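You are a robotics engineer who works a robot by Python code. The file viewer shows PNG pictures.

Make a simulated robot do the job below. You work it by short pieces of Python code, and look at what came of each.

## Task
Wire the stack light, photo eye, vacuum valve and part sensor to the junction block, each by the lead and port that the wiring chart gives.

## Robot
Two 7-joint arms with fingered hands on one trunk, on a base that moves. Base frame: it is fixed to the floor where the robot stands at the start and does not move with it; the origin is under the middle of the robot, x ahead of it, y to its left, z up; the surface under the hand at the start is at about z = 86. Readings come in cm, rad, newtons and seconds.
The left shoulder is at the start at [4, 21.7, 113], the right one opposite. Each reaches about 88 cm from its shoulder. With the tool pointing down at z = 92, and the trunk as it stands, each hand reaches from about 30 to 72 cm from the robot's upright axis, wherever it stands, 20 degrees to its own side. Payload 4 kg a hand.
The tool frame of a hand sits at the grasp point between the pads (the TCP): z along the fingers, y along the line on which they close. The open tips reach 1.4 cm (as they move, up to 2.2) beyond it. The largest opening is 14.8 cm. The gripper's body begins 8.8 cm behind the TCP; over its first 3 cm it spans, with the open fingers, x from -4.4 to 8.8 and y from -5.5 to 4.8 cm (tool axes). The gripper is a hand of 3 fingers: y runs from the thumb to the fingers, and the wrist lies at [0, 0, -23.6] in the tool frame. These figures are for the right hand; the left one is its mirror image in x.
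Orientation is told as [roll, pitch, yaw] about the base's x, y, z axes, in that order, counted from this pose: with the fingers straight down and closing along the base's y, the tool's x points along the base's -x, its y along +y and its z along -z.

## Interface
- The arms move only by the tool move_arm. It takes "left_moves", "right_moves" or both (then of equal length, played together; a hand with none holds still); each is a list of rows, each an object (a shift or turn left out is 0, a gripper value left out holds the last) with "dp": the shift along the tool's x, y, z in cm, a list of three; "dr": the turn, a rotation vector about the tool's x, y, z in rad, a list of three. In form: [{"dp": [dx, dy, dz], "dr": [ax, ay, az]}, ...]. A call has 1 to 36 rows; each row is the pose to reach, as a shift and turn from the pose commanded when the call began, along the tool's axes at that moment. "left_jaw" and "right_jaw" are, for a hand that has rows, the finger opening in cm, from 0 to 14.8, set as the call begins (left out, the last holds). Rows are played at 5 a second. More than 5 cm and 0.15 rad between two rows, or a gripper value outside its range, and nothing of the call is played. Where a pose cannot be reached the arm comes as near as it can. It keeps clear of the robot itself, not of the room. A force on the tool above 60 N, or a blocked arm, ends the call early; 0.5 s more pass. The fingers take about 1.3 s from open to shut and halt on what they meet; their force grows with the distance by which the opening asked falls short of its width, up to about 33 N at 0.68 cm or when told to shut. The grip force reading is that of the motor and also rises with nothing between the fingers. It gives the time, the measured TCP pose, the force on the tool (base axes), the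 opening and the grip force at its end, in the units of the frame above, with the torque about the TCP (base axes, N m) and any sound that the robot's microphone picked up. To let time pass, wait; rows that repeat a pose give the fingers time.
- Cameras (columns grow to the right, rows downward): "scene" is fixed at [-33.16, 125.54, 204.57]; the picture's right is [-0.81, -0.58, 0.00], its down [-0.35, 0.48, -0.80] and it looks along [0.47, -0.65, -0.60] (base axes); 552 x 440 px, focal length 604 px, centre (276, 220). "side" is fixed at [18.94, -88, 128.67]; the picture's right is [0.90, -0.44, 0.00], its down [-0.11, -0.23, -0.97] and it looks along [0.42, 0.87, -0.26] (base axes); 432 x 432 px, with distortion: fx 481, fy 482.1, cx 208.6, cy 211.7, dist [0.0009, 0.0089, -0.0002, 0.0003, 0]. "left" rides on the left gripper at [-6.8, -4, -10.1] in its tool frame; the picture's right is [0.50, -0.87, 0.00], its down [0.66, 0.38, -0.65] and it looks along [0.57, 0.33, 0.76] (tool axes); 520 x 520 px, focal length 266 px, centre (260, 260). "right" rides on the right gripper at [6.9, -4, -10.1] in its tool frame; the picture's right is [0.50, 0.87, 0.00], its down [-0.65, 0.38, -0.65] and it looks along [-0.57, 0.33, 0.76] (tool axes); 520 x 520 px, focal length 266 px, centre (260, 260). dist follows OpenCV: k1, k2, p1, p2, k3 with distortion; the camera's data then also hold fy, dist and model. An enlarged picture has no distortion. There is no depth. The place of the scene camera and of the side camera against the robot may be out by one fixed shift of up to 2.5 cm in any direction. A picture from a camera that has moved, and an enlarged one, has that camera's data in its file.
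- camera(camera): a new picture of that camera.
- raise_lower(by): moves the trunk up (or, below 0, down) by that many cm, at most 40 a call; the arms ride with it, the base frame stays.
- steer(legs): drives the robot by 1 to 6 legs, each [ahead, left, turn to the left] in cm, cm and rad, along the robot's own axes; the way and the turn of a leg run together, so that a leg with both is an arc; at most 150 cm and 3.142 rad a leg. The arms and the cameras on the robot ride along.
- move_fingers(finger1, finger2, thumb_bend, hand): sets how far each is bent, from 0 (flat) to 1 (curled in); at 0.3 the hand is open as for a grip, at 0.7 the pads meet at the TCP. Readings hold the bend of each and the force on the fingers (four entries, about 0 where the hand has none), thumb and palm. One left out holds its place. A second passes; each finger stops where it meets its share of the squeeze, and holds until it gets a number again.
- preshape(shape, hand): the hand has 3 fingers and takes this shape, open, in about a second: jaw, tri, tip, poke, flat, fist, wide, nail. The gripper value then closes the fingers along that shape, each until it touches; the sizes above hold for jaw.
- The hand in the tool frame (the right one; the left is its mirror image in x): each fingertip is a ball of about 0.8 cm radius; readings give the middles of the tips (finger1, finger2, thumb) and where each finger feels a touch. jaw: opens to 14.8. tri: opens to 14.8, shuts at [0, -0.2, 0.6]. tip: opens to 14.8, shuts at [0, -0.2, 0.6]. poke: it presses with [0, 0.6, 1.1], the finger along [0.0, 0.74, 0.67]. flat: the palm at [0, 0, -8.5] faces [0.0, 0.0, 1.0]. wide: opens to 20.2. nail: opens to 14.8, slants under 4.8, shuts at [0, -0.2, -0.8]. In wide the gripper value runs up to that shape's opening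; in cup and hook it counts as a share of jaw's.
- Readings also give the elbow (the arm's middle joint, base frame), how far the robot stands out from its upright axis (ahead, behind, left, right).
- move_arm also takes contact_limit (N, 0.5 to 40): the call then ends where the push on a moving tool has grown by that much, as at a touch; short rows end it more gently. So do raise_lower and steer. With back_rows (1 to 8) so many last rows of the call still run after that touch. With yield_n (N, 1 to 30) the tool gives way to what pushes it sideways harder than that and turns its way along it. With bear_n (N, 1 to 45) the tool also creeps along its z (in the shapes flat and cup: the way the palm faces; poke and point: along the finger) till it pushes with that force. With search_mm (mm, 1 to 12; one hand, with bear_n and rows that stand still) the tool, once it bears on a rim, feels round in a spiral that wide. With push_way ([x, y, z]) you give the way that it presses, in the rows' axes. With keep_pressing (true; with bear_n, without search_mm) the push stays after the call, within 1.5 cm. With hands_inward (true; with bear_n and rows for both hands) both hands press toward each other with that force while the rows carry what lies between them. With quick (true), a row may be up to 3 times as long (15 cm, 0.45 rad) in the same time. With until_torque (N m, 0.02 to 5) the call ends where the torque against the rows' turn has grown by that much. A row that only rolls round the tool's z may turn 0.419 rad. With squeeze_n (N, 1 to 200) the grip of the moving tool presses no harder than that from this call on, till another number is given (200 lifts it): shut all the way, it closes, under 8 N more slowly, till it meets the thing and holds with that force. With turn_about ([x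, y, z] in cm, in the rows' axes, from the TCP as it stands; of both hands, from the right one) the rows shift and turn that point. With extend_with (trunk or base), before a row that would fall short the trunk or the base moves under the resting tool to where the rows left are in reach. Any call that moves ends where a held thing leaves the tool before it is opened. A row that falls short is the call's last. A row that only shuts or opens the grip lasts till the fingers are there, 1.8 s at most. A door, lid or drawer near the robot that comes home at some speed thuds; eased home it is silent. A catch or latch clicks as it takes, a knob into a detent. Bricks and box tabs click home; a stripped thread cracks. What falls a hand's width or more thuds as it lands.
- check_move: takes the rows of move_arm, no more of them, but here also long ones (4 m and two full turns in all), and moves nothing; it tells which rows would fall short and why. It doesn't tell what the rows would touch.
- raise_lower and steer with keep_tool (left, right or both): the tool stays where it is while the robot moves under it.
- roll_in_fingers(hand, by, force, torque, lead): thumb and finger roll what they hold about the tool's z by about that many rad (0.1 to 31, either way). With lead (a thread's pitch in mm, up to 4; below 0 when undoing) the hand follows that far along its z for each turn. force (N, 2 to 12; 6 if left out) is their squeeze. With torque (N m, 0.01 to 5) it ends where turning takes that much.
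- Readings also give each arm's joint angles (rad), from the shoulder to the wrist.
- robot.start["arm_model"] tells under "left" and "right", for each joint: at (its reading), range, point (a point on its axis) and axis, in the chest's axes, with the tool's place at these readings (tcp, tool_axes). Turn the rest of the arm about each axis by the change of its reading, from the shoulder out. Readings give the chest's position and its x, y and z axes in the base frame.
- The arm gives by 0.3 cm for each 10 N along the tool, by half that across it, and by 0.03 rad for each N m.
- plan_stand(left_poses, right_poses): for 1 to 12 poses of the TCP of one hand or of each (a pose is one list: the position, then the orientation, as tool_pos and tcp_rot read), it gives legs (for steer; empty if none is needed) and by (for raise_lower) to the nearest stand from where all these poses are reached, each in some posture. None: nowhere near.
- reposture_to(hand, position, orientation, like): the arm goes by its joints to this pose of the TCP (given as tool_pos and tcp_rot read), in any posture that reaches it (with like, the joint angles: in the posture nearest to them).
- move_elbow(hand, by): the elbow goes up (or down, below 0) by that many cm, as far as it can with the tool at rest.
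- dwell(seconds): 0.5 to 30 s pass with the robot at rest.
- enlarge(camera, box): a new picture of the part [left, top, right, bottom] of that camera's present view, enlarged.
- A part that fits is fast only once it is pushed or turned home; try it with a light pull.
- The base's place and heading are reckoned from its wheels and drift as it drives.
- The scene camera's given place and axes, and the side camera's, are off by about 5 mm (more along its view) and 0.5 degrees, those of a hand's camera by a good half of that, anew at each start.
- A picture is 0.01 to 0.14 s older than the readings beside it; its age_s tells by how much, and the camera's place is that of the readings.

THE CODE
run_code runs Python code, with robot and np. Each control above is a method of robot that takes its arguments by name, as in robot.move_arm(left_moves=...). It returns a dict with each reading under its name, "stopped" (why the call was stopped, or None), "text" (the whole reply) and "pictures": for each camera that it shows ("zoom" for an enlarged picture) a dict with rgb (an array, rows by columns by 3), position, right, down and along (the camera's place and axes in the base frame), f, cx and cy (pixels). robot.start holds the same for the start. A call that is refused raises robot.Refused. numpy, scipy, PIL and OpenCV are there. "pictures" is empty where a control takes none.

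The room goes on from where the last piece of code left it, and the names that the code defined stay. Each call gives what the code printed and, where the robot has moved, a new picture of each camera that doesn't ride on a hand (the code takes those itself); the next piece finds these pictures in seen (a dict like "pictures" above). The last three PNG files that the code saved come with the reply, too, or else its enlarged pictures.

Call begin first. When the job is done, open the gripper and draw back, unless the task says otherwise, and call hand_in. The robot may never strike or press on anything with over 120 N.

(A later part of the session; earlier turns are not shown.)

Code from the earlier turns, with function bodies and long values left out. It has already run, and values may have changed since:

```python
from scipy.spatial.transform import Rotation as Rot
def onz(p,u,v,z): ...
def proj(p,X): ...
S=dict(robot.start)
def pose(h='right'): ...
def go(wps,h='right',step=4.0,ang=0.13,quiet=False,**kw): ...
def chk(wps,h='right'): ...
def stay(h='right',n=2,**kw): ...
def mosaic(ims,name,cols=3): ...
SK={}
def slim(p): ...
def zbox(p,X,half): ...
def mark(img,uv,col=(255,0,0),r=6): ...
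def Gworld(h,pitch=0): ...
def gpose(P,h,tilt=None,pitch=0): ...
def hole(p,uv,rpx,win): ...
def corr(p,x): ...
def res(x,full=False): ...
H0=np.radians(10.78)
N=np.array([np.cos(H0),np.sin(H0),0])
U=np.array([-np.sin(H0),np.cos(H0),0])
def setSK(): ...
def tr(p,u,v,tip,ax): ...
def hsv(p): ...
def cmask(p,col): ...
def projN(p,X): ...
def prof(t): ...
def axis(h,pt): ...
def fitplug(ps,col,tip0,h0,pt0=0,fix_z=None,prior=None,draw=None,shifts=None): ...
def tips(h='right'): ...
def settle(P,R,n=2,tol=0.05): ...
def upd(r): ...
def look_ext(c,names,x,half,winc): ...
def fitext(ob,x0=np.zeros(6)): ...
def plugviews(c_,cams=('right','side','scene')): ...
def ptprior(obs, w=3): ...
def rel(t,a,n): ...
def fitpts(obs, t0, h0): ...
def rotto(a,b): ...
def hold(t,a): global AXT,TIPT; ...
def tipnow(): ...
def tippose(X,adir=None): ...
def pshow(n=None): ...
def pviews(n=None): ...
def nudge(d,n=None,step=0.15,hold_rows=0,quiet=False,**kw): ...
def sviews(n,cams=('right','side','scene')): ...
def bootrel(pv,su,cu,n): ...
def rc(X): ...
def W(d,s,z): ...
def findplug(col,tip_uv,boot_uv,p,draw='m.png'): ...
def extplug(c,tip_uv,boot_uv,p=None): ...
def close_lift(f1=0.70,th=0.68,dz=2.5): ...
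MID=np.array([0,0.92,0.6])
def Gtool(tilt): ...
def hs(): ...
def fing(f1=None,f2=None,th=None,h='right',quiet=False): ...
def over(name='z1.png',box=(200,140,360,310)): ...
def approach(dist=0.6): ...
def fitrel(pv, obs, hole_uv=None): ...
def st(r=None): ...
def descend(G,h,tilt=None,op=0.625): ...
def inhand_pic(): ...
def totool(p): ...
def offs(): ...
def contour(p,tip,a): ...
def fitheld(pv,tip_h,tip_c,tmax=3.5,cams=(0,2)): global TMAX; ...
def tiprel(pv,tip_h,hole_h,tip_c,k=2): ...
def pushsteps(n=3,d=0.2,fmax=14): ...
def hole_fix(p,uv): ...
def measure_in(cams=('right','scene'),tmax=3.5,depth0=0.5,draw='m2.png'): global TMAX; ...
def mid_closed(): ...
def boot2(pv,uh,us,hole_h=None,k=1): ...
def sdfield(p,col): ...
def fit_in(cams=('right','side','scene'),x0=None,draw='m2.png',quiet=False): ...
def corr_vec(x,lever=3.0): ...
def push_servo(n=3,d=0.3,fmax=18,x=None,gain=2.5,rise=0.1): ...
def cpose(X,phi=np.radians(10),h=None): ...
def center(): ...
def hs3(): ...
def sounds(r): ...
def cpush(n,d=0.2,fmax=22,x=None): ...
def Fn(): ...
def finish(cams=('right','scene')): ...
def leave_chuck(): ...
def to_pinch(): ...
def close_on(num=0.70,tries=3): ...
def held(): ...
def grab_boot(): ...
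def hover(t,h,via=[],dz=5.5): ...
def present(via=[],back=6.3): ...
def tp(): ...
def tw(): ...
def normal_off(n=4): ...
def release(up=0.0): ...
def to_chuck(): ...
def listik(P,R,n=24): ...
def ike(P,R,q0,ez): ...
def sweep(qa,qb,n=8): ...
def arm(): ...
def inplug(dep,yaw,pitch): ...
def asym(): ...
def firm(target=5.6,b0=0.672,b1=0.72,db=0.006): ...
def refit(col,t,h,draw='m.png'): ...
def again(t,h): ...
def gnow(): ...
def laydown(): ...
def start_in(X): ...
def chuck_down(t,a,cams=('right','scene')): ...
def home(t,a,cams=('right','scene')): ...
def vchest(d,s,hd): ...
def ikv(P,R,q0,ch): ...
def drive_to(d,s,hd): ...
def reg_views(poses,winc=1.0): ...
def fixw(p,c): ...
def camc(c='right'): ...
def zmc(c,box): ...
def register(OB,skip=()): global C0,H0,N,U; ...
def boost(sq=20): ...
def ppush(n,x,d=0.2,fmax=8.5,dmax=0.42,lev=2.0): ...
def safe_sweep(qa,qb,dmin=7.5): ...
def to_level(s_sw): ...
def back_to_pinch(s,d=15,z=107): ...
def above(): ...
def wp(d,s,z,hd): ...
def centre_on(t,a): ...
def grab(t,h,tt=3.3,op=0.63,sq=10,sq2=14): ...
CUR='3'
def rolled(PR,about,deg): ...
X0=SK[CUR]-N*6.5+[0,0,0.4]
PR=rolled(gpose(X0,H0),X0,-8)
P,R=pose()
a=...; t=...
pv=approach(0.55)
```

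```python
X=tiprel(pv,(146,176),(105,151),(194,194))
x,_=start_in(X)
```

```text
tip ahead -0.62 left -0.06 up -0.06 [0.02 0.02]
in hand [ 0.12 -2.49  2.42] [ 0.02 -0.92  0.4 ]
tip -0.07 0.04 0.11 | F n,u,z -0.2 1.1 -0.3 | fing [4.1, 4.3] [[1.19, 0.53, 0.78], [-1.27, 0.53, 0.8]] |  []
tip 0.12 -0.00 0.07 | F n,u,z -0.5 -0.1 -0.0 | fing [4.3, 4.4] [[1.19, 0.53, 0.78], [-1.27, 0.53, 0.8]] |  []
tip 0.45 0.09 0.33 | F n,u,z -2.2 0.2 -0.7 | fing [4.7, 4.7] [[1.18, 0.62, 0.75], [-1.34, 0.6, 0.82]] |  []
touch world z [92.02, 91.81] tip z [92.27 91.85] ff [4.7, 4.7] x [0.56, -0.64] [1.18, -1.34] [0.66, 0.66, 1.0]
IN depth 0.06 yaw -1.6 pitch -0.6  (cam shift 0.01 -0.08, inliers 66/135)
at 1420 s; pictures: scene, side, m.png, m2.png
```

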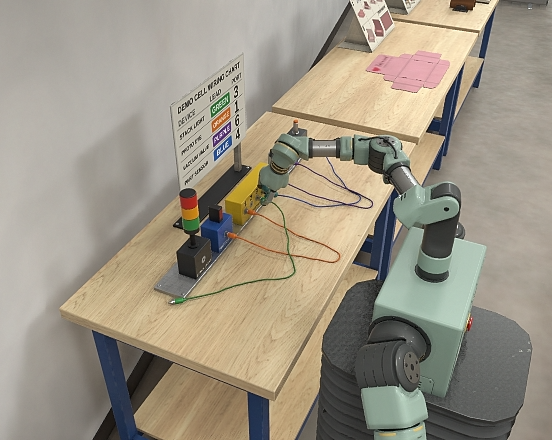

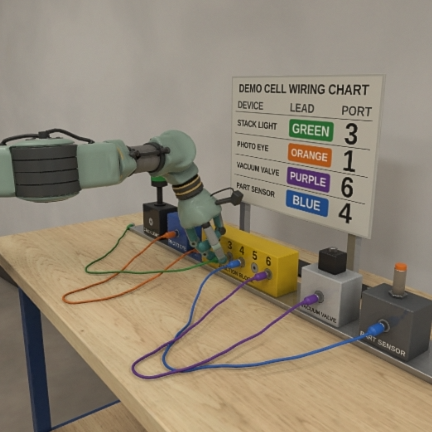

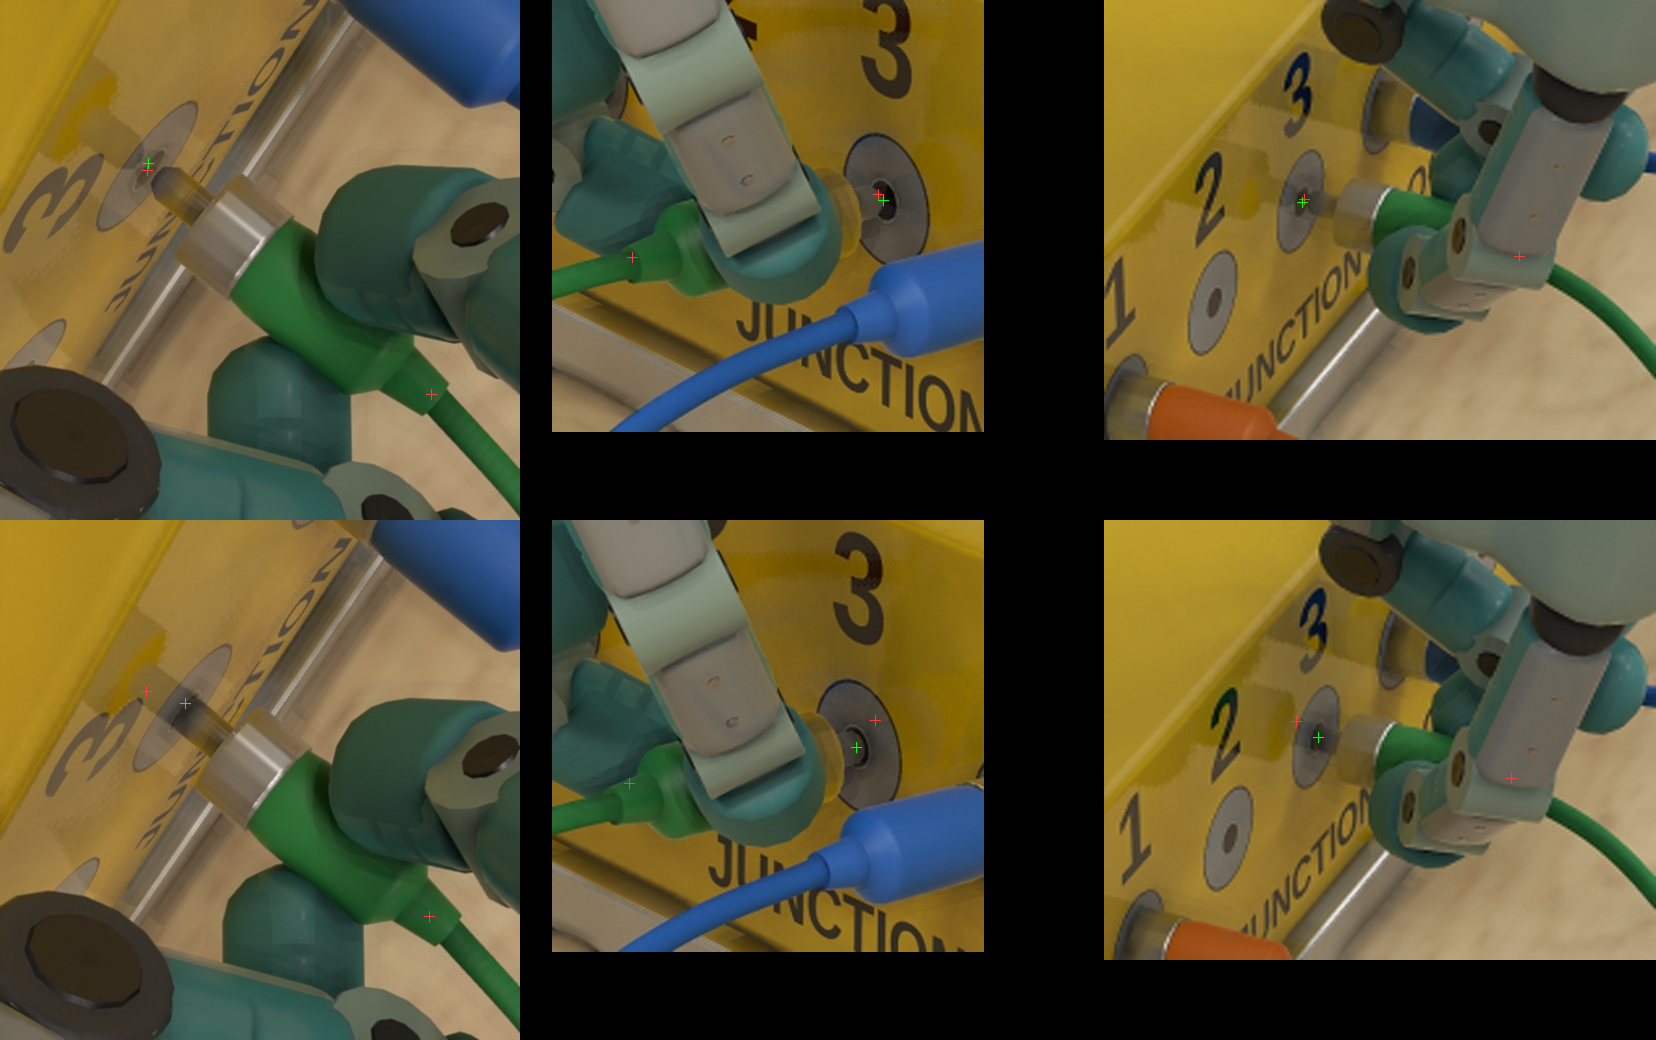

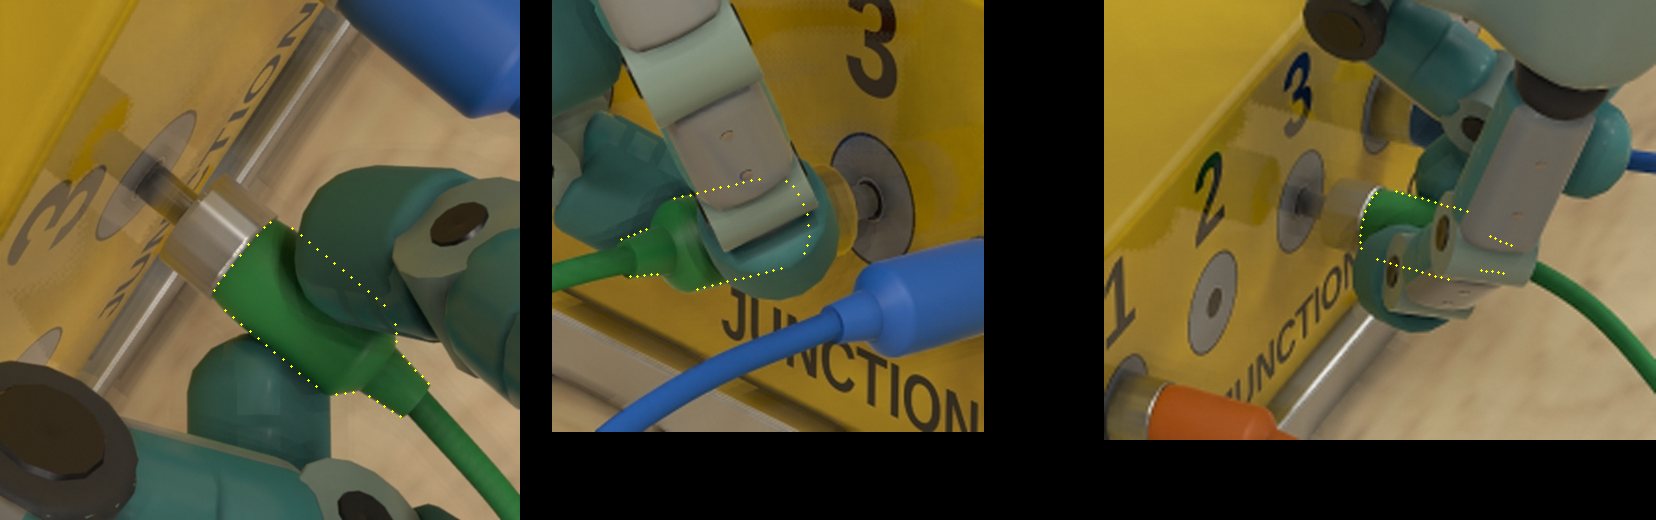

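```python
x=ppush(1,x,d=0.15); tw()
x,_=boost(18)
if held():
    lim=min(8.5,1.15*np.mean(S['right_finger forces'][:2])+0.3); print('limit',lim)
    x=ppush(7,x,d=0.18,fmax=lim,dmax=0.41); tw()
```

```text
tip 0.44 -0.06 0.18 | F n,u,z -3.0 -0.1 -0.1 | fing [4.6, 5.0] [[1.18, 0.62, 0.75], [-1.33, 0.59, 1.04]] |  []
IN depth 0.11 yaw -0.1 pitch 0.5  (cam shift -0.15 -0.19, inliers 65/135)
touch world z [91.8, 91.53] tip z [92.1  91.49] ff [4.6, 5.0] x [0.67, -0.61] [1.18, -1.33] [0.66, 0.65, 1.0]
tip 0.46 -0.07 0.14 | F n,u,z -3.2 0.0 -0.2 | fing [6.0, 6.2] [[1.02, 0.61, 0.83], [-1.33, 0.58, 0.76]] |  []
touch world z [91.88, 91.65] tip z [91.97 91.71] ff [6.0, 6.2] x [0.66, -0.76] [1.02, -1.33] [0.67, 0.66, 1.0]
asym -0.31 0.03 0.07
IN depth 0.15 yaw -1.2 pitch 0.5  (cam shift -0.15 -0.19, inliers 65/135)
limit 7.314999999999999
tip 0.70 -0.18 0.14 | F n,u,z -4.2 0.9 0.0 | fing [5.8, 6.5] [[1.02, 0.61, 0.83], [-1.32, 0.55, 0.87]] |  []
IN depth 0.21 yaw -0.8 pitch 0.8  (cam shift -0.03 -0.11, inliers 64/135)
tip 0.72 -0.03 0.21 | F n,u,z -5.3 -0.2 0.2 | fing [6.3, 6.7] [[1.1, 0.66, 0.79], [-1.37, 0.68, 0.79]] |  []
IN depth 0.29 yaw -0.5 pitch 1.7  (cam shift -0.00 0.05, inliers 64/135)
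tip 0.87 -0.16 0.27 | F n,u,z -6.9 0.4 0.2 | fing [6.3, 6.9] [[1.04, 0.74, 0.79], [-1.33, 0.72, 0.87]] |  []
IN depth 0.32 yaw -0.7 pitch -0.0  (cam shift -0.08 -0.05, inliers 64/135)
tip 1.01 -0.04 0.29 | F n,u,z -8.0 0.9 0.3 | fing [6.7, 7.0] [[1.03, 0.86, 0.82], [-1.42, 0.84, 0.91]] |  []
IN depth 0.36 yaw -1.9 pitch 1.6  (cam shift -0.11 0.00, inliers 64/135)
touch world z [91.84, 91.62] tip z [92.06 91.64] ff [6.7, 7.0] x [0.45, -0.93] [1.03, -1.42] [0.67, 0.64, 1.0]
at 1427 s; pictures: scene, side, m2.png
```

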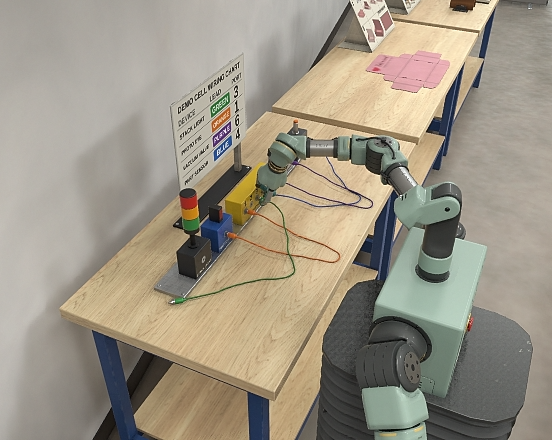

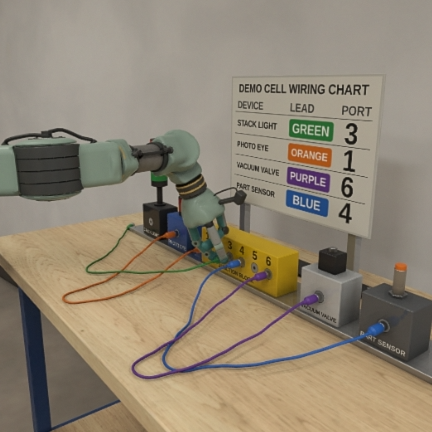

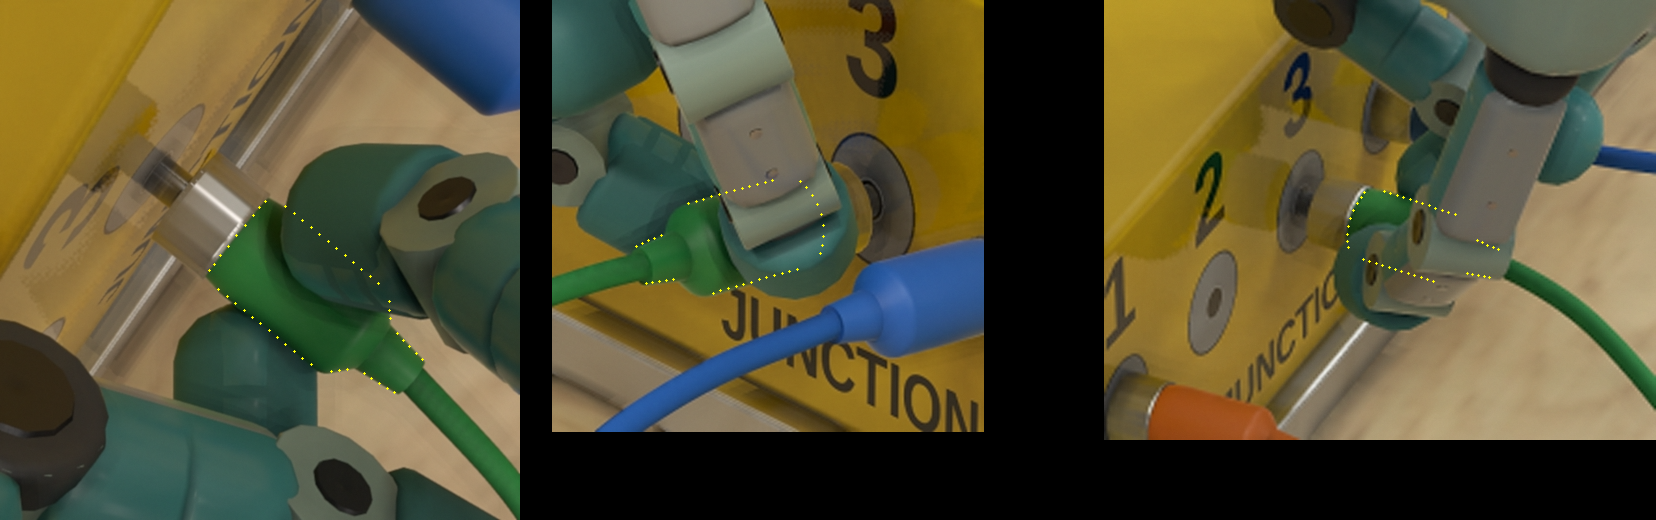

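```python
x=ppush(1,x,d=0.14)
def release(b1=0.61,b2=0.61):
    for i in range(6):
        f=Fn()
        if f>-2.6: break
        nudge(-N*float(np.clip((-1.8-f)/16,0.08,0.3)),n=2,hold_rows=2)
    fing(b1,b2,quiet=True); tw()
    for i in range(3):
        if max(S['right_finger forces'][:2])<0.2 and S['right_fingertips'][0][0]>1.6: break
        upd(robot.dwell(seconds=0.7))
    hs(); return fit_in()
x,(tin,ain)=release(0.628,0.61)
```

```text
tip 1.09 -0.12 0.37 | F n,u,z -8.4 0.7 0.5 | fing [6.2, 6.9] [[1.03, 0.86, 0.82], [-1.42, 0.84, 0.91]] |  []
IN depth 0.38 yaw -0.6 pitch 1.4  (cam shift 0.02 -0.05, inliers 64/135)
tip 0.97 -0.10 0.13 | F n,u,z -5.1 0.3 0.0 | fing [5.4, 5.8] [[1.06, 0.66, 0.86], [-1.46, 0.63, 0.84]] |  []
tip 0.90 -0.30 0.16 | F n,u,z -2.5 0.9 -0.4 | fing [4.9, 5.9] [[1.0, 0.58, 0.68], [-1.44, 0.55, 0.76]] |  []
no touch [0.0, 0.0]
bend [0.62, 0.61, 0.99] tips [[2.01, 1.06, 0.54], [-2.13, 1.2, 0.63]] ff [0.0, 0.0] 0.0 touch None F [-0.48, -0.05, -0.11] z [92.25 91.52]
IN depth 0.37 yaw -0.9 pitch 0.2  (cam shift -0.06 0.00, inliers 79/135)
at 1432 s; pictures: scene, side, m2.png
```

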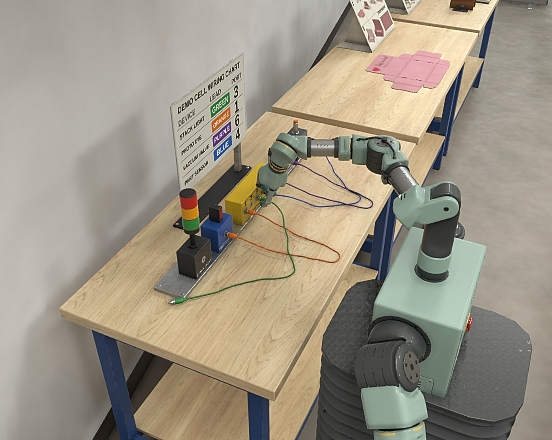

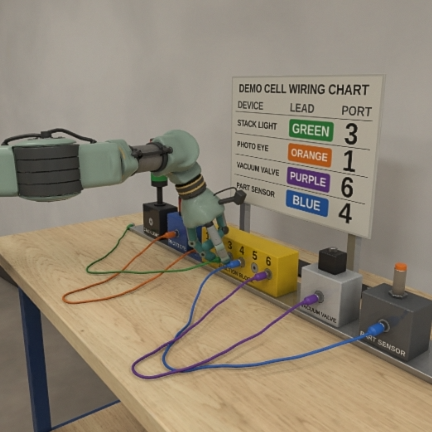

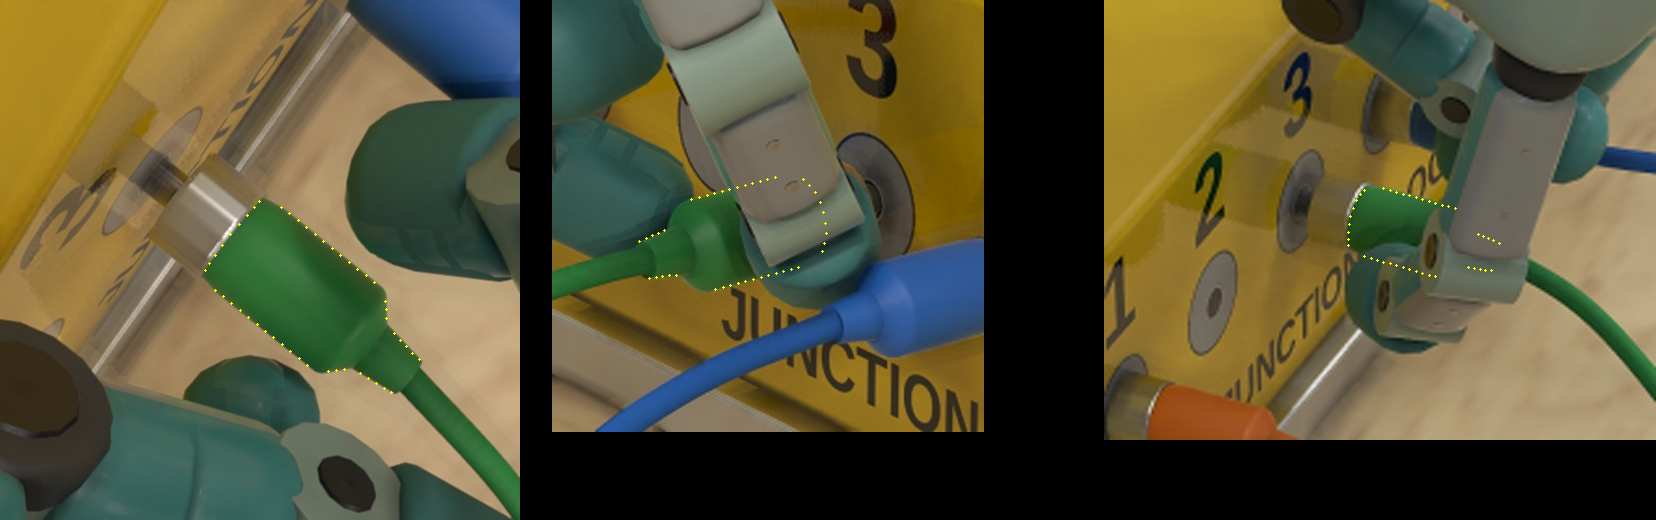

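```python
ROLL=0
def cpose(X,phi=np.radians(10),h=None):
    R=Gworld(H0 if h is None else h)@Gtool(np.pi/2-phi).T@Rot.from_euler('z',ROLL).as_matrix()
    return np.array(X,float)-R@np.array([0,0,0.6]),R
centre_on(tin,ain)
to_level(20); arm()
ROLL=np.radians(30)
P,R=cpose(SK[CUR]-N*2.9)
for v in ([2.25,1.3,0.6],[-2.25,1.3,0.6],[0,-2.6,0.6],[6.9,-4,-10.1]): print(np.round(rc(P+R@np.array(v))-rc(SK[CUR]),2))
r=chk([cpose(SK[CUR]-N*6+[0,0,10]),cpose(SK[CUR]-N*3+[0,0,4]),cpose(SK[CUR]-N*2.0)])
```

```text
shift 0.2579420559676096
[0.61, 0.61, 0.6] [[2.22, 1.18, 0.63], [-2.17, 1.28, 0.63], [-0.03, -2.57, 0.57]] 3.65
sweep d 10..21 s 20..42 z 107..122 to [ 1.37  1.17 -1.41  2.46  0.59 -1.55 -1.22]
right pos [52.6, 14.04, 107.16] rot [-1.394, -0.001, 1.761] F [0.7, 0.3, 0.0] w 3.67 g 0.0 stop None t 1450.0
  q [1.379, 1.175, -1.403, 2.48, 0.599, -1.553, -1.215] elbow [23.79, -17.3, 110.16]
q [1.379, 1.175, -1.403, 2.48, 0.599, -1.553, -1.215] elbow [ 45.7  -5.5 110.2] wrist [ 35.2  19.9 111.6] F [0.7, 0.3, 0.0] None
[ 3.29 -1.3  -2.22]
[ 2.9  2.6 -0. ]
[ 2.51 -1.3   2.22]
[13.43 -7.98  1.87]
every row is in reach
right fingertips at the last pose, as now bent (base frame): [[65.1, -3.2, 89.3], [64.7, 0.6, 91.4], [65.8, -3.1, 93.7]]
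at 1450 s; pictures: scene, side
```

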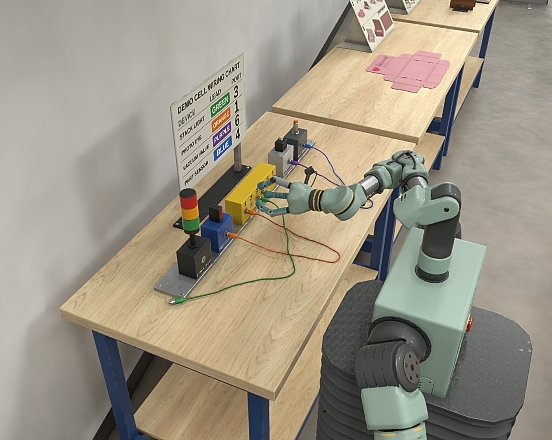

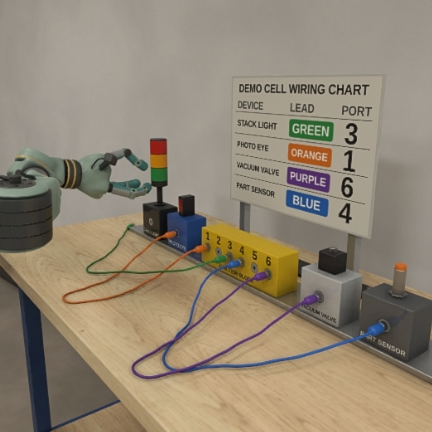

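```python
go([cpose(SK[CUR]-N*6+[0,0,11])],step=2,ang=0.08,quiet=True); arm()
C_=tin-ain*3.3
go([cpose(C_-U*0.55+[0,0,6])],step=1.5,quiet=True); arm()
go([cpose(C_-U*0.55+[0,0,3.6])],step=0.8,quiet=True,contact_limit=3); arm(); stay(n=1)
print(np.round([rc(T)-rc(SK[CUR]) for T in tips()],2))
p=camc(); mosaic([p['rgb'],zmc('scene',zbox(camc('scene'),SK[CUR]-N*5,22))['rgb'],zmc('side',zbox(camc('side'),SK[CUR]-N*5,30))['rgb']],'m.png',3)
```

```text
q [1.168, 1.456, -1.332, 1.991, 0.176, -0.62, -0.93] elbow [ 55.1  -9.  110.6] wrist [ 30.3   2.  107. ] F [-0.1, -0.4, 0.2] None
q [1.049, 1.351, -1.309, 1.834, -0.059, -0.555, -0.785] elbow [ 52.3  -8.5 108.2] wrist [ 27.2   1.5 101.8] F [0.4, 0.7, -0.4] None
q [0.97, 1.33, -1.281, 1.813, -0.169, -0.562, -0.695] elbow [ 52.   -8.1 107.1] wrist [27.3  1.7 99.5] F [0.3, 0.6, 0.2] None
[[ 3.37 -1.54  1.39]
 [ 2.96  2.18  3.56]
 [ 2.64 -1.59  5.8 ]]
at 1456 s; pictures: scene, side, m.png
```

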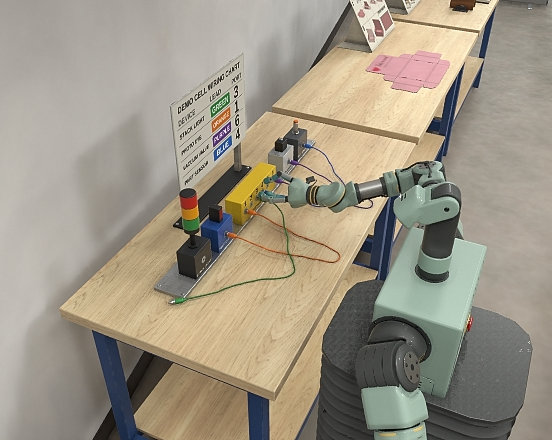

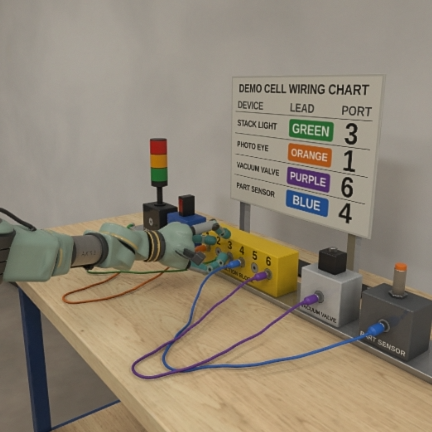

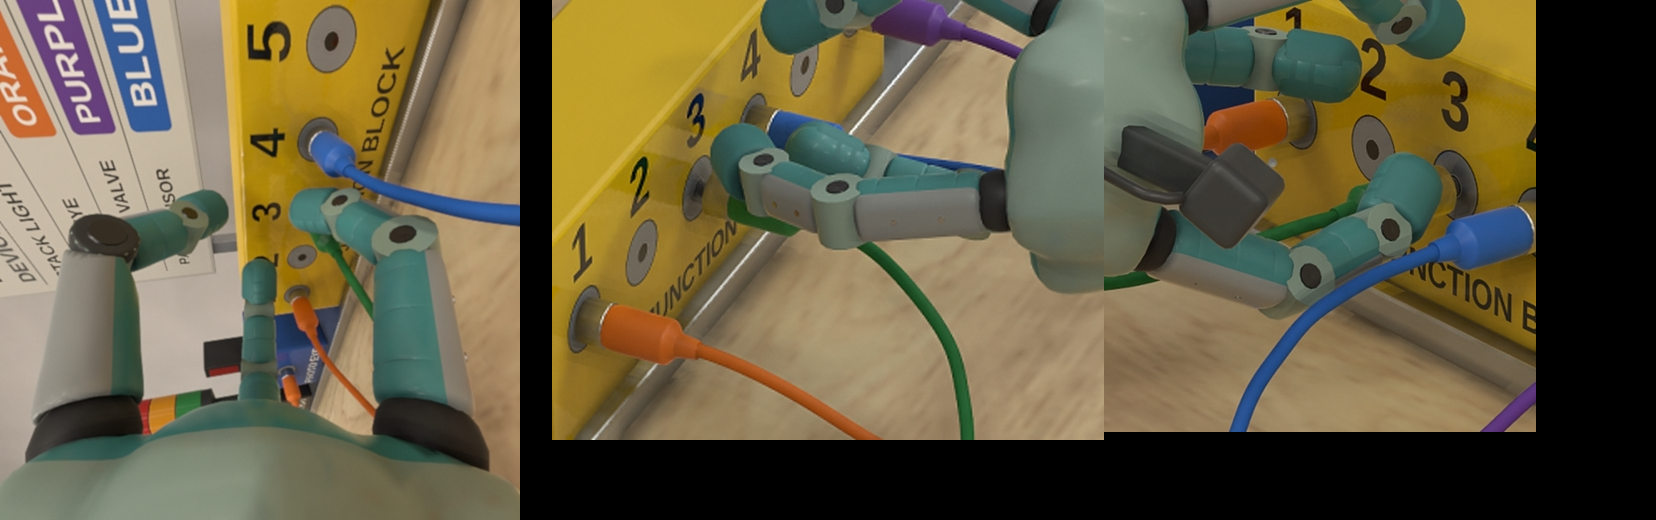

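```python
nudge(-U*0.2,n=1,hold_rows=1,quiet=True)
for i in range(3):
    nudge([0,0,-1.15],step=0.3,hold_rows=1,quiet=True,contact_limit=2.5); print(np.round(rc(tips()[0])-rc(SK[CUR]),2),S['right_finger forces'],S.get('stopped'))
    if max(S['right_finger forces'])>0.6: break
else:
    stay(n=1); nudge(C_-center(),step=0.3,hold_rows=2,quiet=True,contact_limit=3); arm(); hs3()
x,(t,a)=fit_in(cams=('right','scene')); print('centre off',np.round([(t-a*3.3-center())@v for v in (N,U,[0,0,1])],2))
```

```text
[ 3.32 -1.75  0.23] [0.0, 0.1, 0.0, 0.0, 0.0, 0.0] None
[ 3.38 -1.81 -0.74] [0.0, 0.1, 0.0, 0.0, 0.0, 0.0] None
[ 3.43 -1.81 -1.93] [0.1, 0.1, 0.1, 0.0, 0.0, 0.1] None
q [0.88, 1.278, -1.272, 1.758, -0.346, -0.579, -0.546] elbow [ 51.4  -7.6 105.4] wrist [27.   2.2 95.8] F [1.0, -0.5, 0.5] None
tips [[2.16, 1.33, 0.62], [-2.17, 1.28, 0.63], [-0.03, -2.57, 0.57]] ff [0.0, 0.1, 0.1, 0.0, 0.1, 0.1] w 3.67 F nuz 0.3 0.1 -0.0 T [-0.02, -0.01, -0.04]
IN depth 0.31 yaw -3.0 pitch -2.0  (cam shift -0.15 0.03, inliers 63/86)
centre off [-0.26  0.08  0.23]
at 1462 s; pictures: scene, side, m2.png
```

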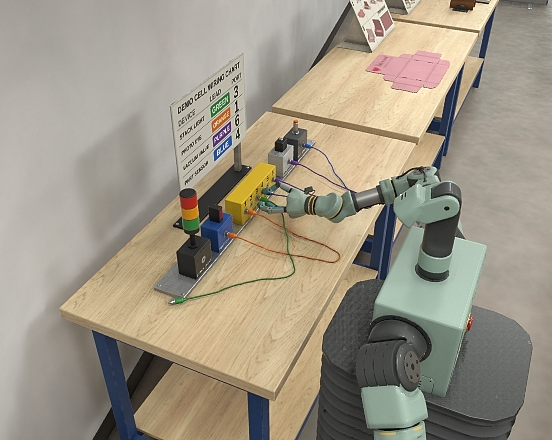

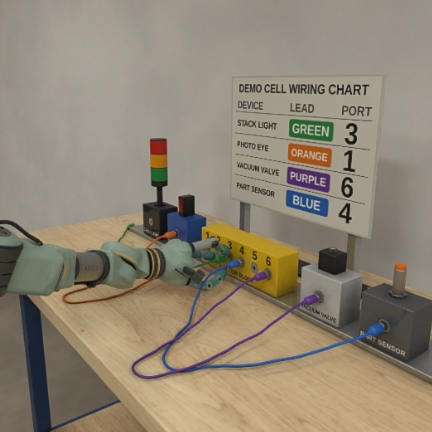

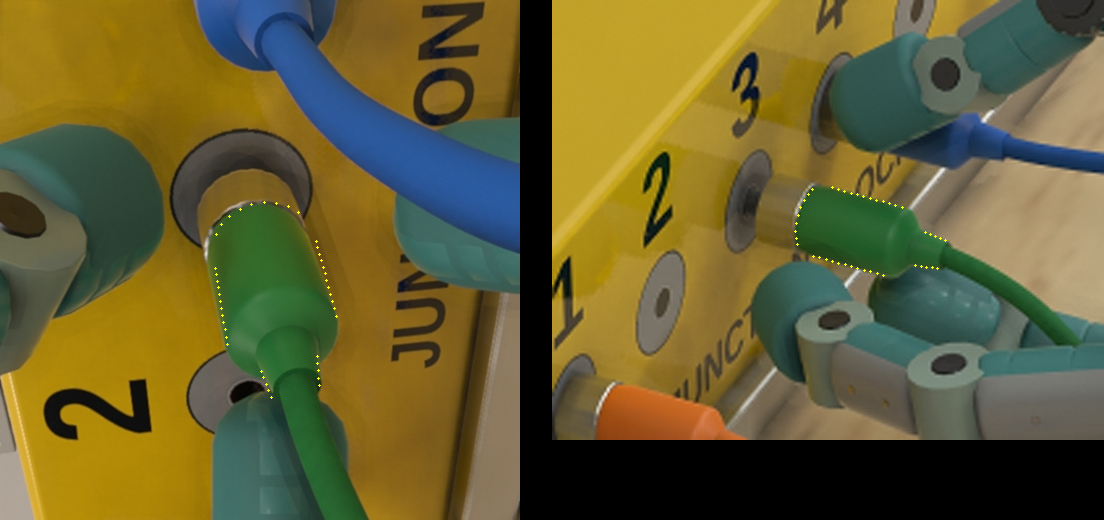

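```python
ok=home((t+tin)/2,(a+ain)/np.linalg.norm(a+ain)); print(ok)
```

```text
tips [[1.04, 0.73, 0.61], [-0.93, 0.57, 0.49], [0.05, -1.25, 0.56]] ff [21.3, 22.4, 0.1, 0.1, 22.7, 0.1] w 1.24 F nuz 0.6 -0.1 0.3 T [0.03, -0.03, -0.02]
IN depth 0.37 yaw -1.5 pitch -0.6  (cam shift -0.14 0.01, inliers 41/86)
tips [[1.04, 0.73, 0.61], [-0.93, 0.57, 0.49], [0.05, -1.25, 0.56]] ff [21.6, 23.1, 0.0, 0.1, 23.2, 0.0] w 1.24 F nuz 1.1 0.7 1.1 T [0.0, -0.05, 0.03]
   []
IN depth 0.38 yaw -0.8 pitch -0.1  (cam shift -0.11 0.04, inliers 41/86)
tips [[1.04, 0.73, 0.61], [-0.93, 0.57, 0.49], [0.12, -1.12, 0.4]] ff [22.6, 24.8, 0.0, 0.0, 24.3, 0.0] w 1.28 F nuz -4.5 0.8 1.6 T [0.02, -0.06, 0.03]
   []
IN depth 0.36 yaw -0.7 pitch -0.3  (cam shift -0.08 -0.11, inliers 42/86)
tips [[1.04, 0.73, 0.61], [-0.93, 0.57, 0.49], [0.12, -1.12, 0.4]] ff [23.3, 25.6, 0.0, 0.0, 24.9, 0.0] w 1.27 F nuz -7.0 1.0 1.1 T [-0.01, -0.03, 0.02]
   []
IN depth 0.36 yaw -0.3 pitch -0.3  (cam shift -0.08 -0.07, inliers 41/86)
tips [[1.04, 0.73, 0.61], [-0.93, 0.57, 0.49], [0.12, -1.12, 0.4]] ff [23.8, 25.9, 0.0, 0.0, 25.5, 0.0] w 1.29 F nuz -10.1 0.9 1.6 T [0.02, -0.02, 0.05]
   []
IN depth 0.40 yaw -0.7 pitch -0.1  (cam shift -0.06 -0.13, inliers 43/86)
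tips [[1.04, 0.73, 0.61], [-0.93, 0.57, 0.49], [0.12, -1.12, 0.4]] ff [23.4, 26.4, 0.0, 0.1, 25.5, 0.1] w 1.29 F nuz -12.5 1.3 1.6 T [0.02, -0.05, 0.02]
   []
IN depth 0.46 yaw -0.5 pitch -0.3  (cam shift -0.06 -0.04, inliers 41/86)
tips [[1.04, 0.73, 0.61], [-0.93, 0.57, 0.49], [0.12, -1.12, 0.4]] ff [23.0, 26.1, 0.0, 0.1, 25.2, 0.0] w 1.29 F nuz -10.1 1.1 1.9 T [0.01, -0.05, 0.02]
   ['heard: snap']
IN depth 0.85 yaw -0.3 pitch -0.0  (cam shift -0.07 -0.10, inliers 42/86)
tips [[1.04, 0.73, 0.61], [-0.93, 0.57, 0.49], [0.12, -1.12, 0.4]] ff [22.8, 26.7, 0.0, 0.0, 25.1, 0.0] w 1.29 F nuz -11.9 2.3 2.4 T [0.01, -0.03, 0.03]
[]
tips [[1.04, 0.63, 0.51], [-0.92, 0.53, 0.49], [-0.09, -1.28, 0.49]] ff [21.3, 23.3, 0.1, 0.0, 22.4, 0.1] w 1.22 F nuz 4.5 1.8 0.8 T [0.02, -0.02, 0.01]
IN depth 0.88 yaw -1.1 pitch -1.5  (cam shift 0.00 0.01, inliers 35/86)
tips [[2.17, 1.32, 0.6], [-2.27, 1.33, 0.59], [0.02, -2.59, 0.61]] ff [0.0, 0.0, 0.0, 0.1, 0.0, 0.0] w 3.7 F nuz -0.2 0.7 0.6 T [0.02, 0.0, 0.02]
[]
IN depth 0.88 yaw -0.7 pitch -1.0  (cam shift -0.11 0.04, inliers 59/86)
True
at 1477 s; pictures: scene, side, m2.png
```

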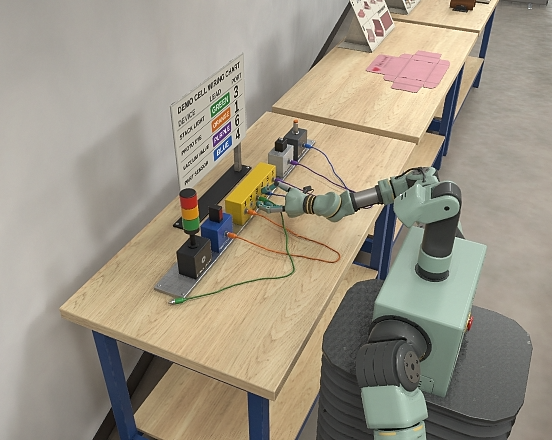

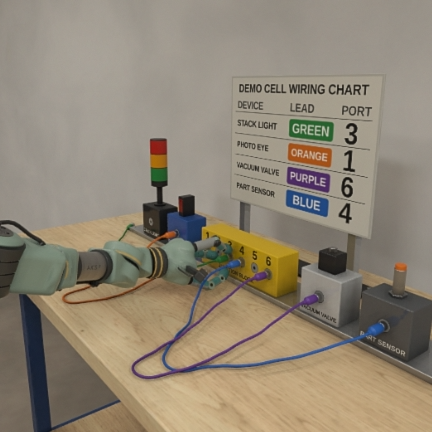

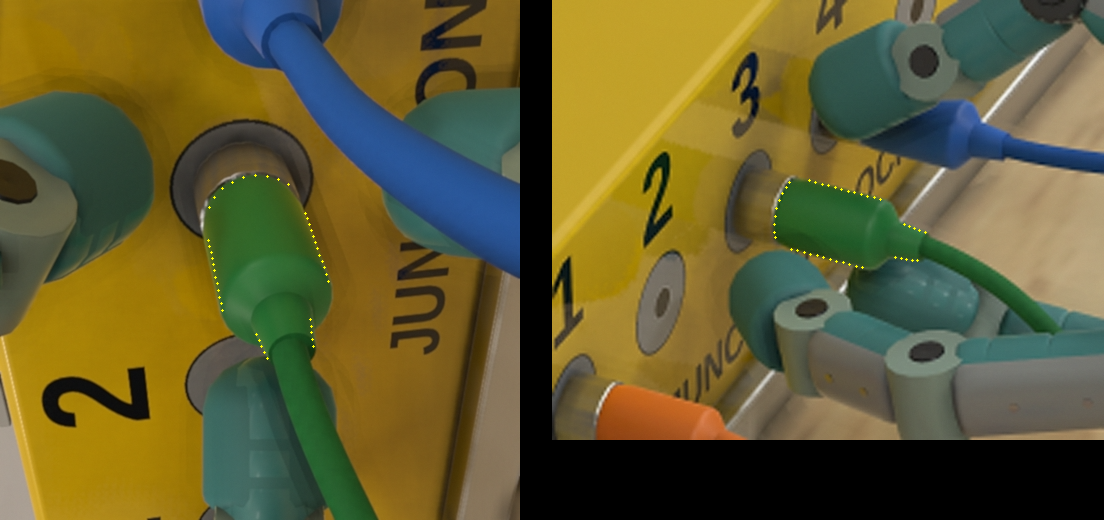

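```python
nudge(SK[CUR]-N*3.1-U*0.55-center(),step=0.3,hold_rows=1,quiet=True,contact_limit=3); print(S.get('stopped'))
nudge([0,0,4],step=0.4,quiet=True,contact_limit=3); print(S.get('stopped'),S['right_finger forces'])
assert not S.get('stopped')
nudge(-N*2+np.array([0,0,5]),step=1.5,quiet=True)
ROLL=0
back_to_pinch(20)
CUR='stack'
zG=zmc('scene',[155,270,215,330]); mosaic([zG['rgb'],zmc('side',[100,200,160,260])['rgb']],'m.png',2)
```

```text
None
None [0.0, 0.1, 0.0, 0.1, 0.0, 0.0]
q [1.309, 1.176, -1.337, 2.484, 0.585, -1.553, -1.241] elbow [ 45.6  -6.1 109.2] wrist [ 35.3  19.8 111.4] F [0.2, 0.0, 0.2] None
sweep d 11..21 s 20..43 z 106..122 to [ 2.07  0.95 -1.7   1.94 -2.11  1.8   0.42]
right pos [49.66, 13.55, 107.95] rot [-0.417, -0.005, 1.76] F [-0.4, -0.5, 0.1] w 3.71 g 0.1 stop None t 1489.6
  q [2.072, 0.956, -1.689, 1.946, -2.114, 1.815, 0.415] elbow [27.4, -12.81, 123.86]
bend [0.47, 0.47, 1.0] tips [[4.29, 2.45, 0.55], [-4.34, 2.55, 0.58]] ff [0.0, 0.0] 0.0 touch None F [-0.09, 0.46, 0.05] z [106.42 106.4 ]
at 1493 s; pictures: scene, side, m.png
```

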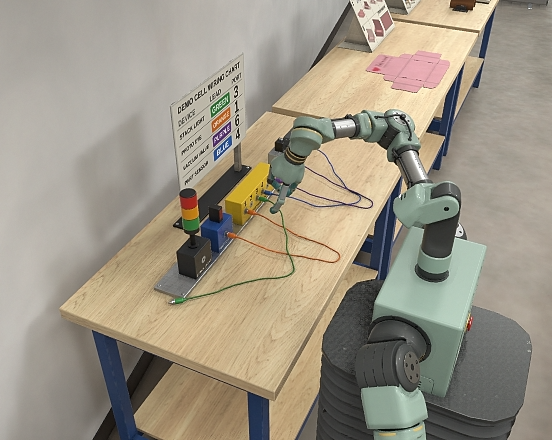

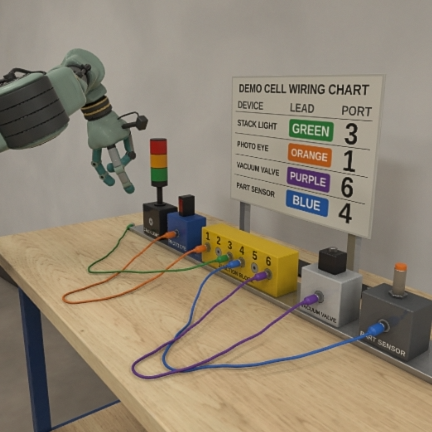

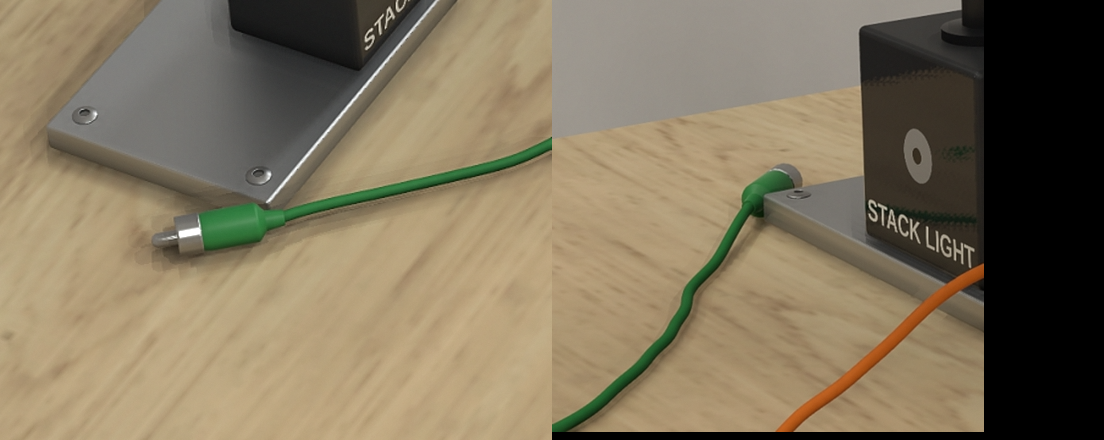

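```python
for uv in ((153,240),(287,216)): print('plug',rc(onz(zG,*uv,86.7)))
CP=[rc(onz(zG,*uv,86.25)) for uv in ((350,201),(400,189),(480,172),(548,148))]; print(np.round(CP,1))
print('stack corner',rc(onz(zG,362,68,87)))
d_=6.0; s_=float(np.interp(d_,[c[0] for c in CP],[c[1] for c in CP])); print(s_)
fing(0.61,0.61,quiet=True)
go([wp(14,s_,98,0),wp(d_-0.3,s_,91,0)],step=2.5,ang=0.1,quiet=True); stay(n=1); arm()
p=camc(); im=np.array(p['rgb']).astype(np.uint8).copy()
for T in tips()[:2]: mark(im,proj(p,np.r_[T[:2],86.0]),(255,0,0),4)
mosaic([im,zmc('scene',[155,240,235,320])['rgb']],'m.png',2)
```

```text
plug [-2.69 51.12 86.7 ]
plug [ 1.16 47.92 86.7 ]
[[ 2.6 45.8 86.2]
 [ 4.  44.5 86.2]
 [ 6.3 42.4 86.2]
 [ 8.  40.1 86.2]]
stack corner [-0.35 39.95 87.  ]
42.646607331295066
q [1.672, 0.332, -1.712, 1.588, -2.368, 1.602, 0.836] elbow [ 26.3  17.5 116. ] wrist [ 15.   42.7 113.4] F [-0.5, 0.9, -0.1] None
at 1498 s; pictures: scene, side, m.png
```

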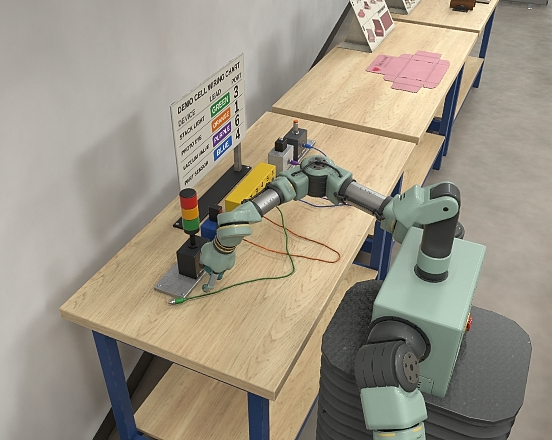

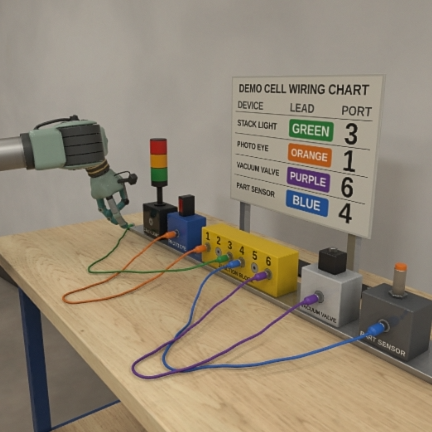

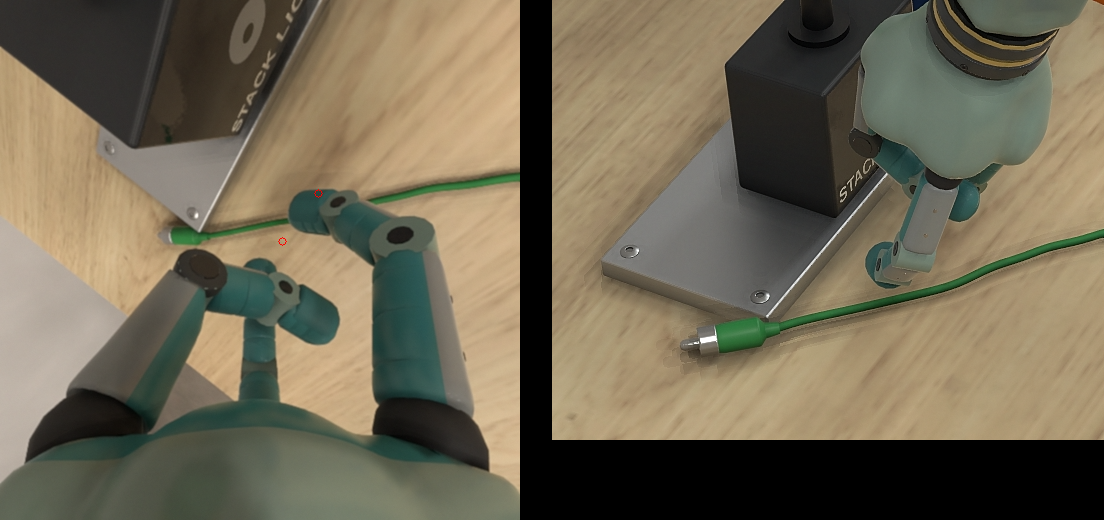

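```python
nudge([0,0,-3.0],step=0.6,quiet=True); stay(n=1)
for i in range(3):
    nudge([0,0,-1.3],step=0.08,contact_limit=2.5,quiet=True); tw()
    if max(S['right_finger forces'][:2])>0.45 or tips()[:2,2].mean()<86.95: break
nudge([0,0,0.1],n=1,hold_rows=1,quiet=True)
nudge(U*7-N*2.5,step=0.35,quiet=True,contact_limit=6); tw(); print(S.get('stopped'),rc(gnow()))
zG=zmc('scene',[155,275,225,345]); mosaic([zG['rgb'],camc()['rgb']],'m.png',2)
```

```text
touch world z [85.97, 86.08] tip z [87.01 87.  ] ff [0.6, 1.8] x [1.82, -1.8] [2.08, -2.08] [0.61, 0.61, 1.0]
touch world z [None, 86.02] tip z [87.15 86.97] ff [0.0, 1.3] x [None, -1.75] [2.1, -2.11] [0.61, 0.61, 1.0]
None [ 8.25 49.63 87.1 ]
at 1509 s; pictures: scene, side, m.png
```

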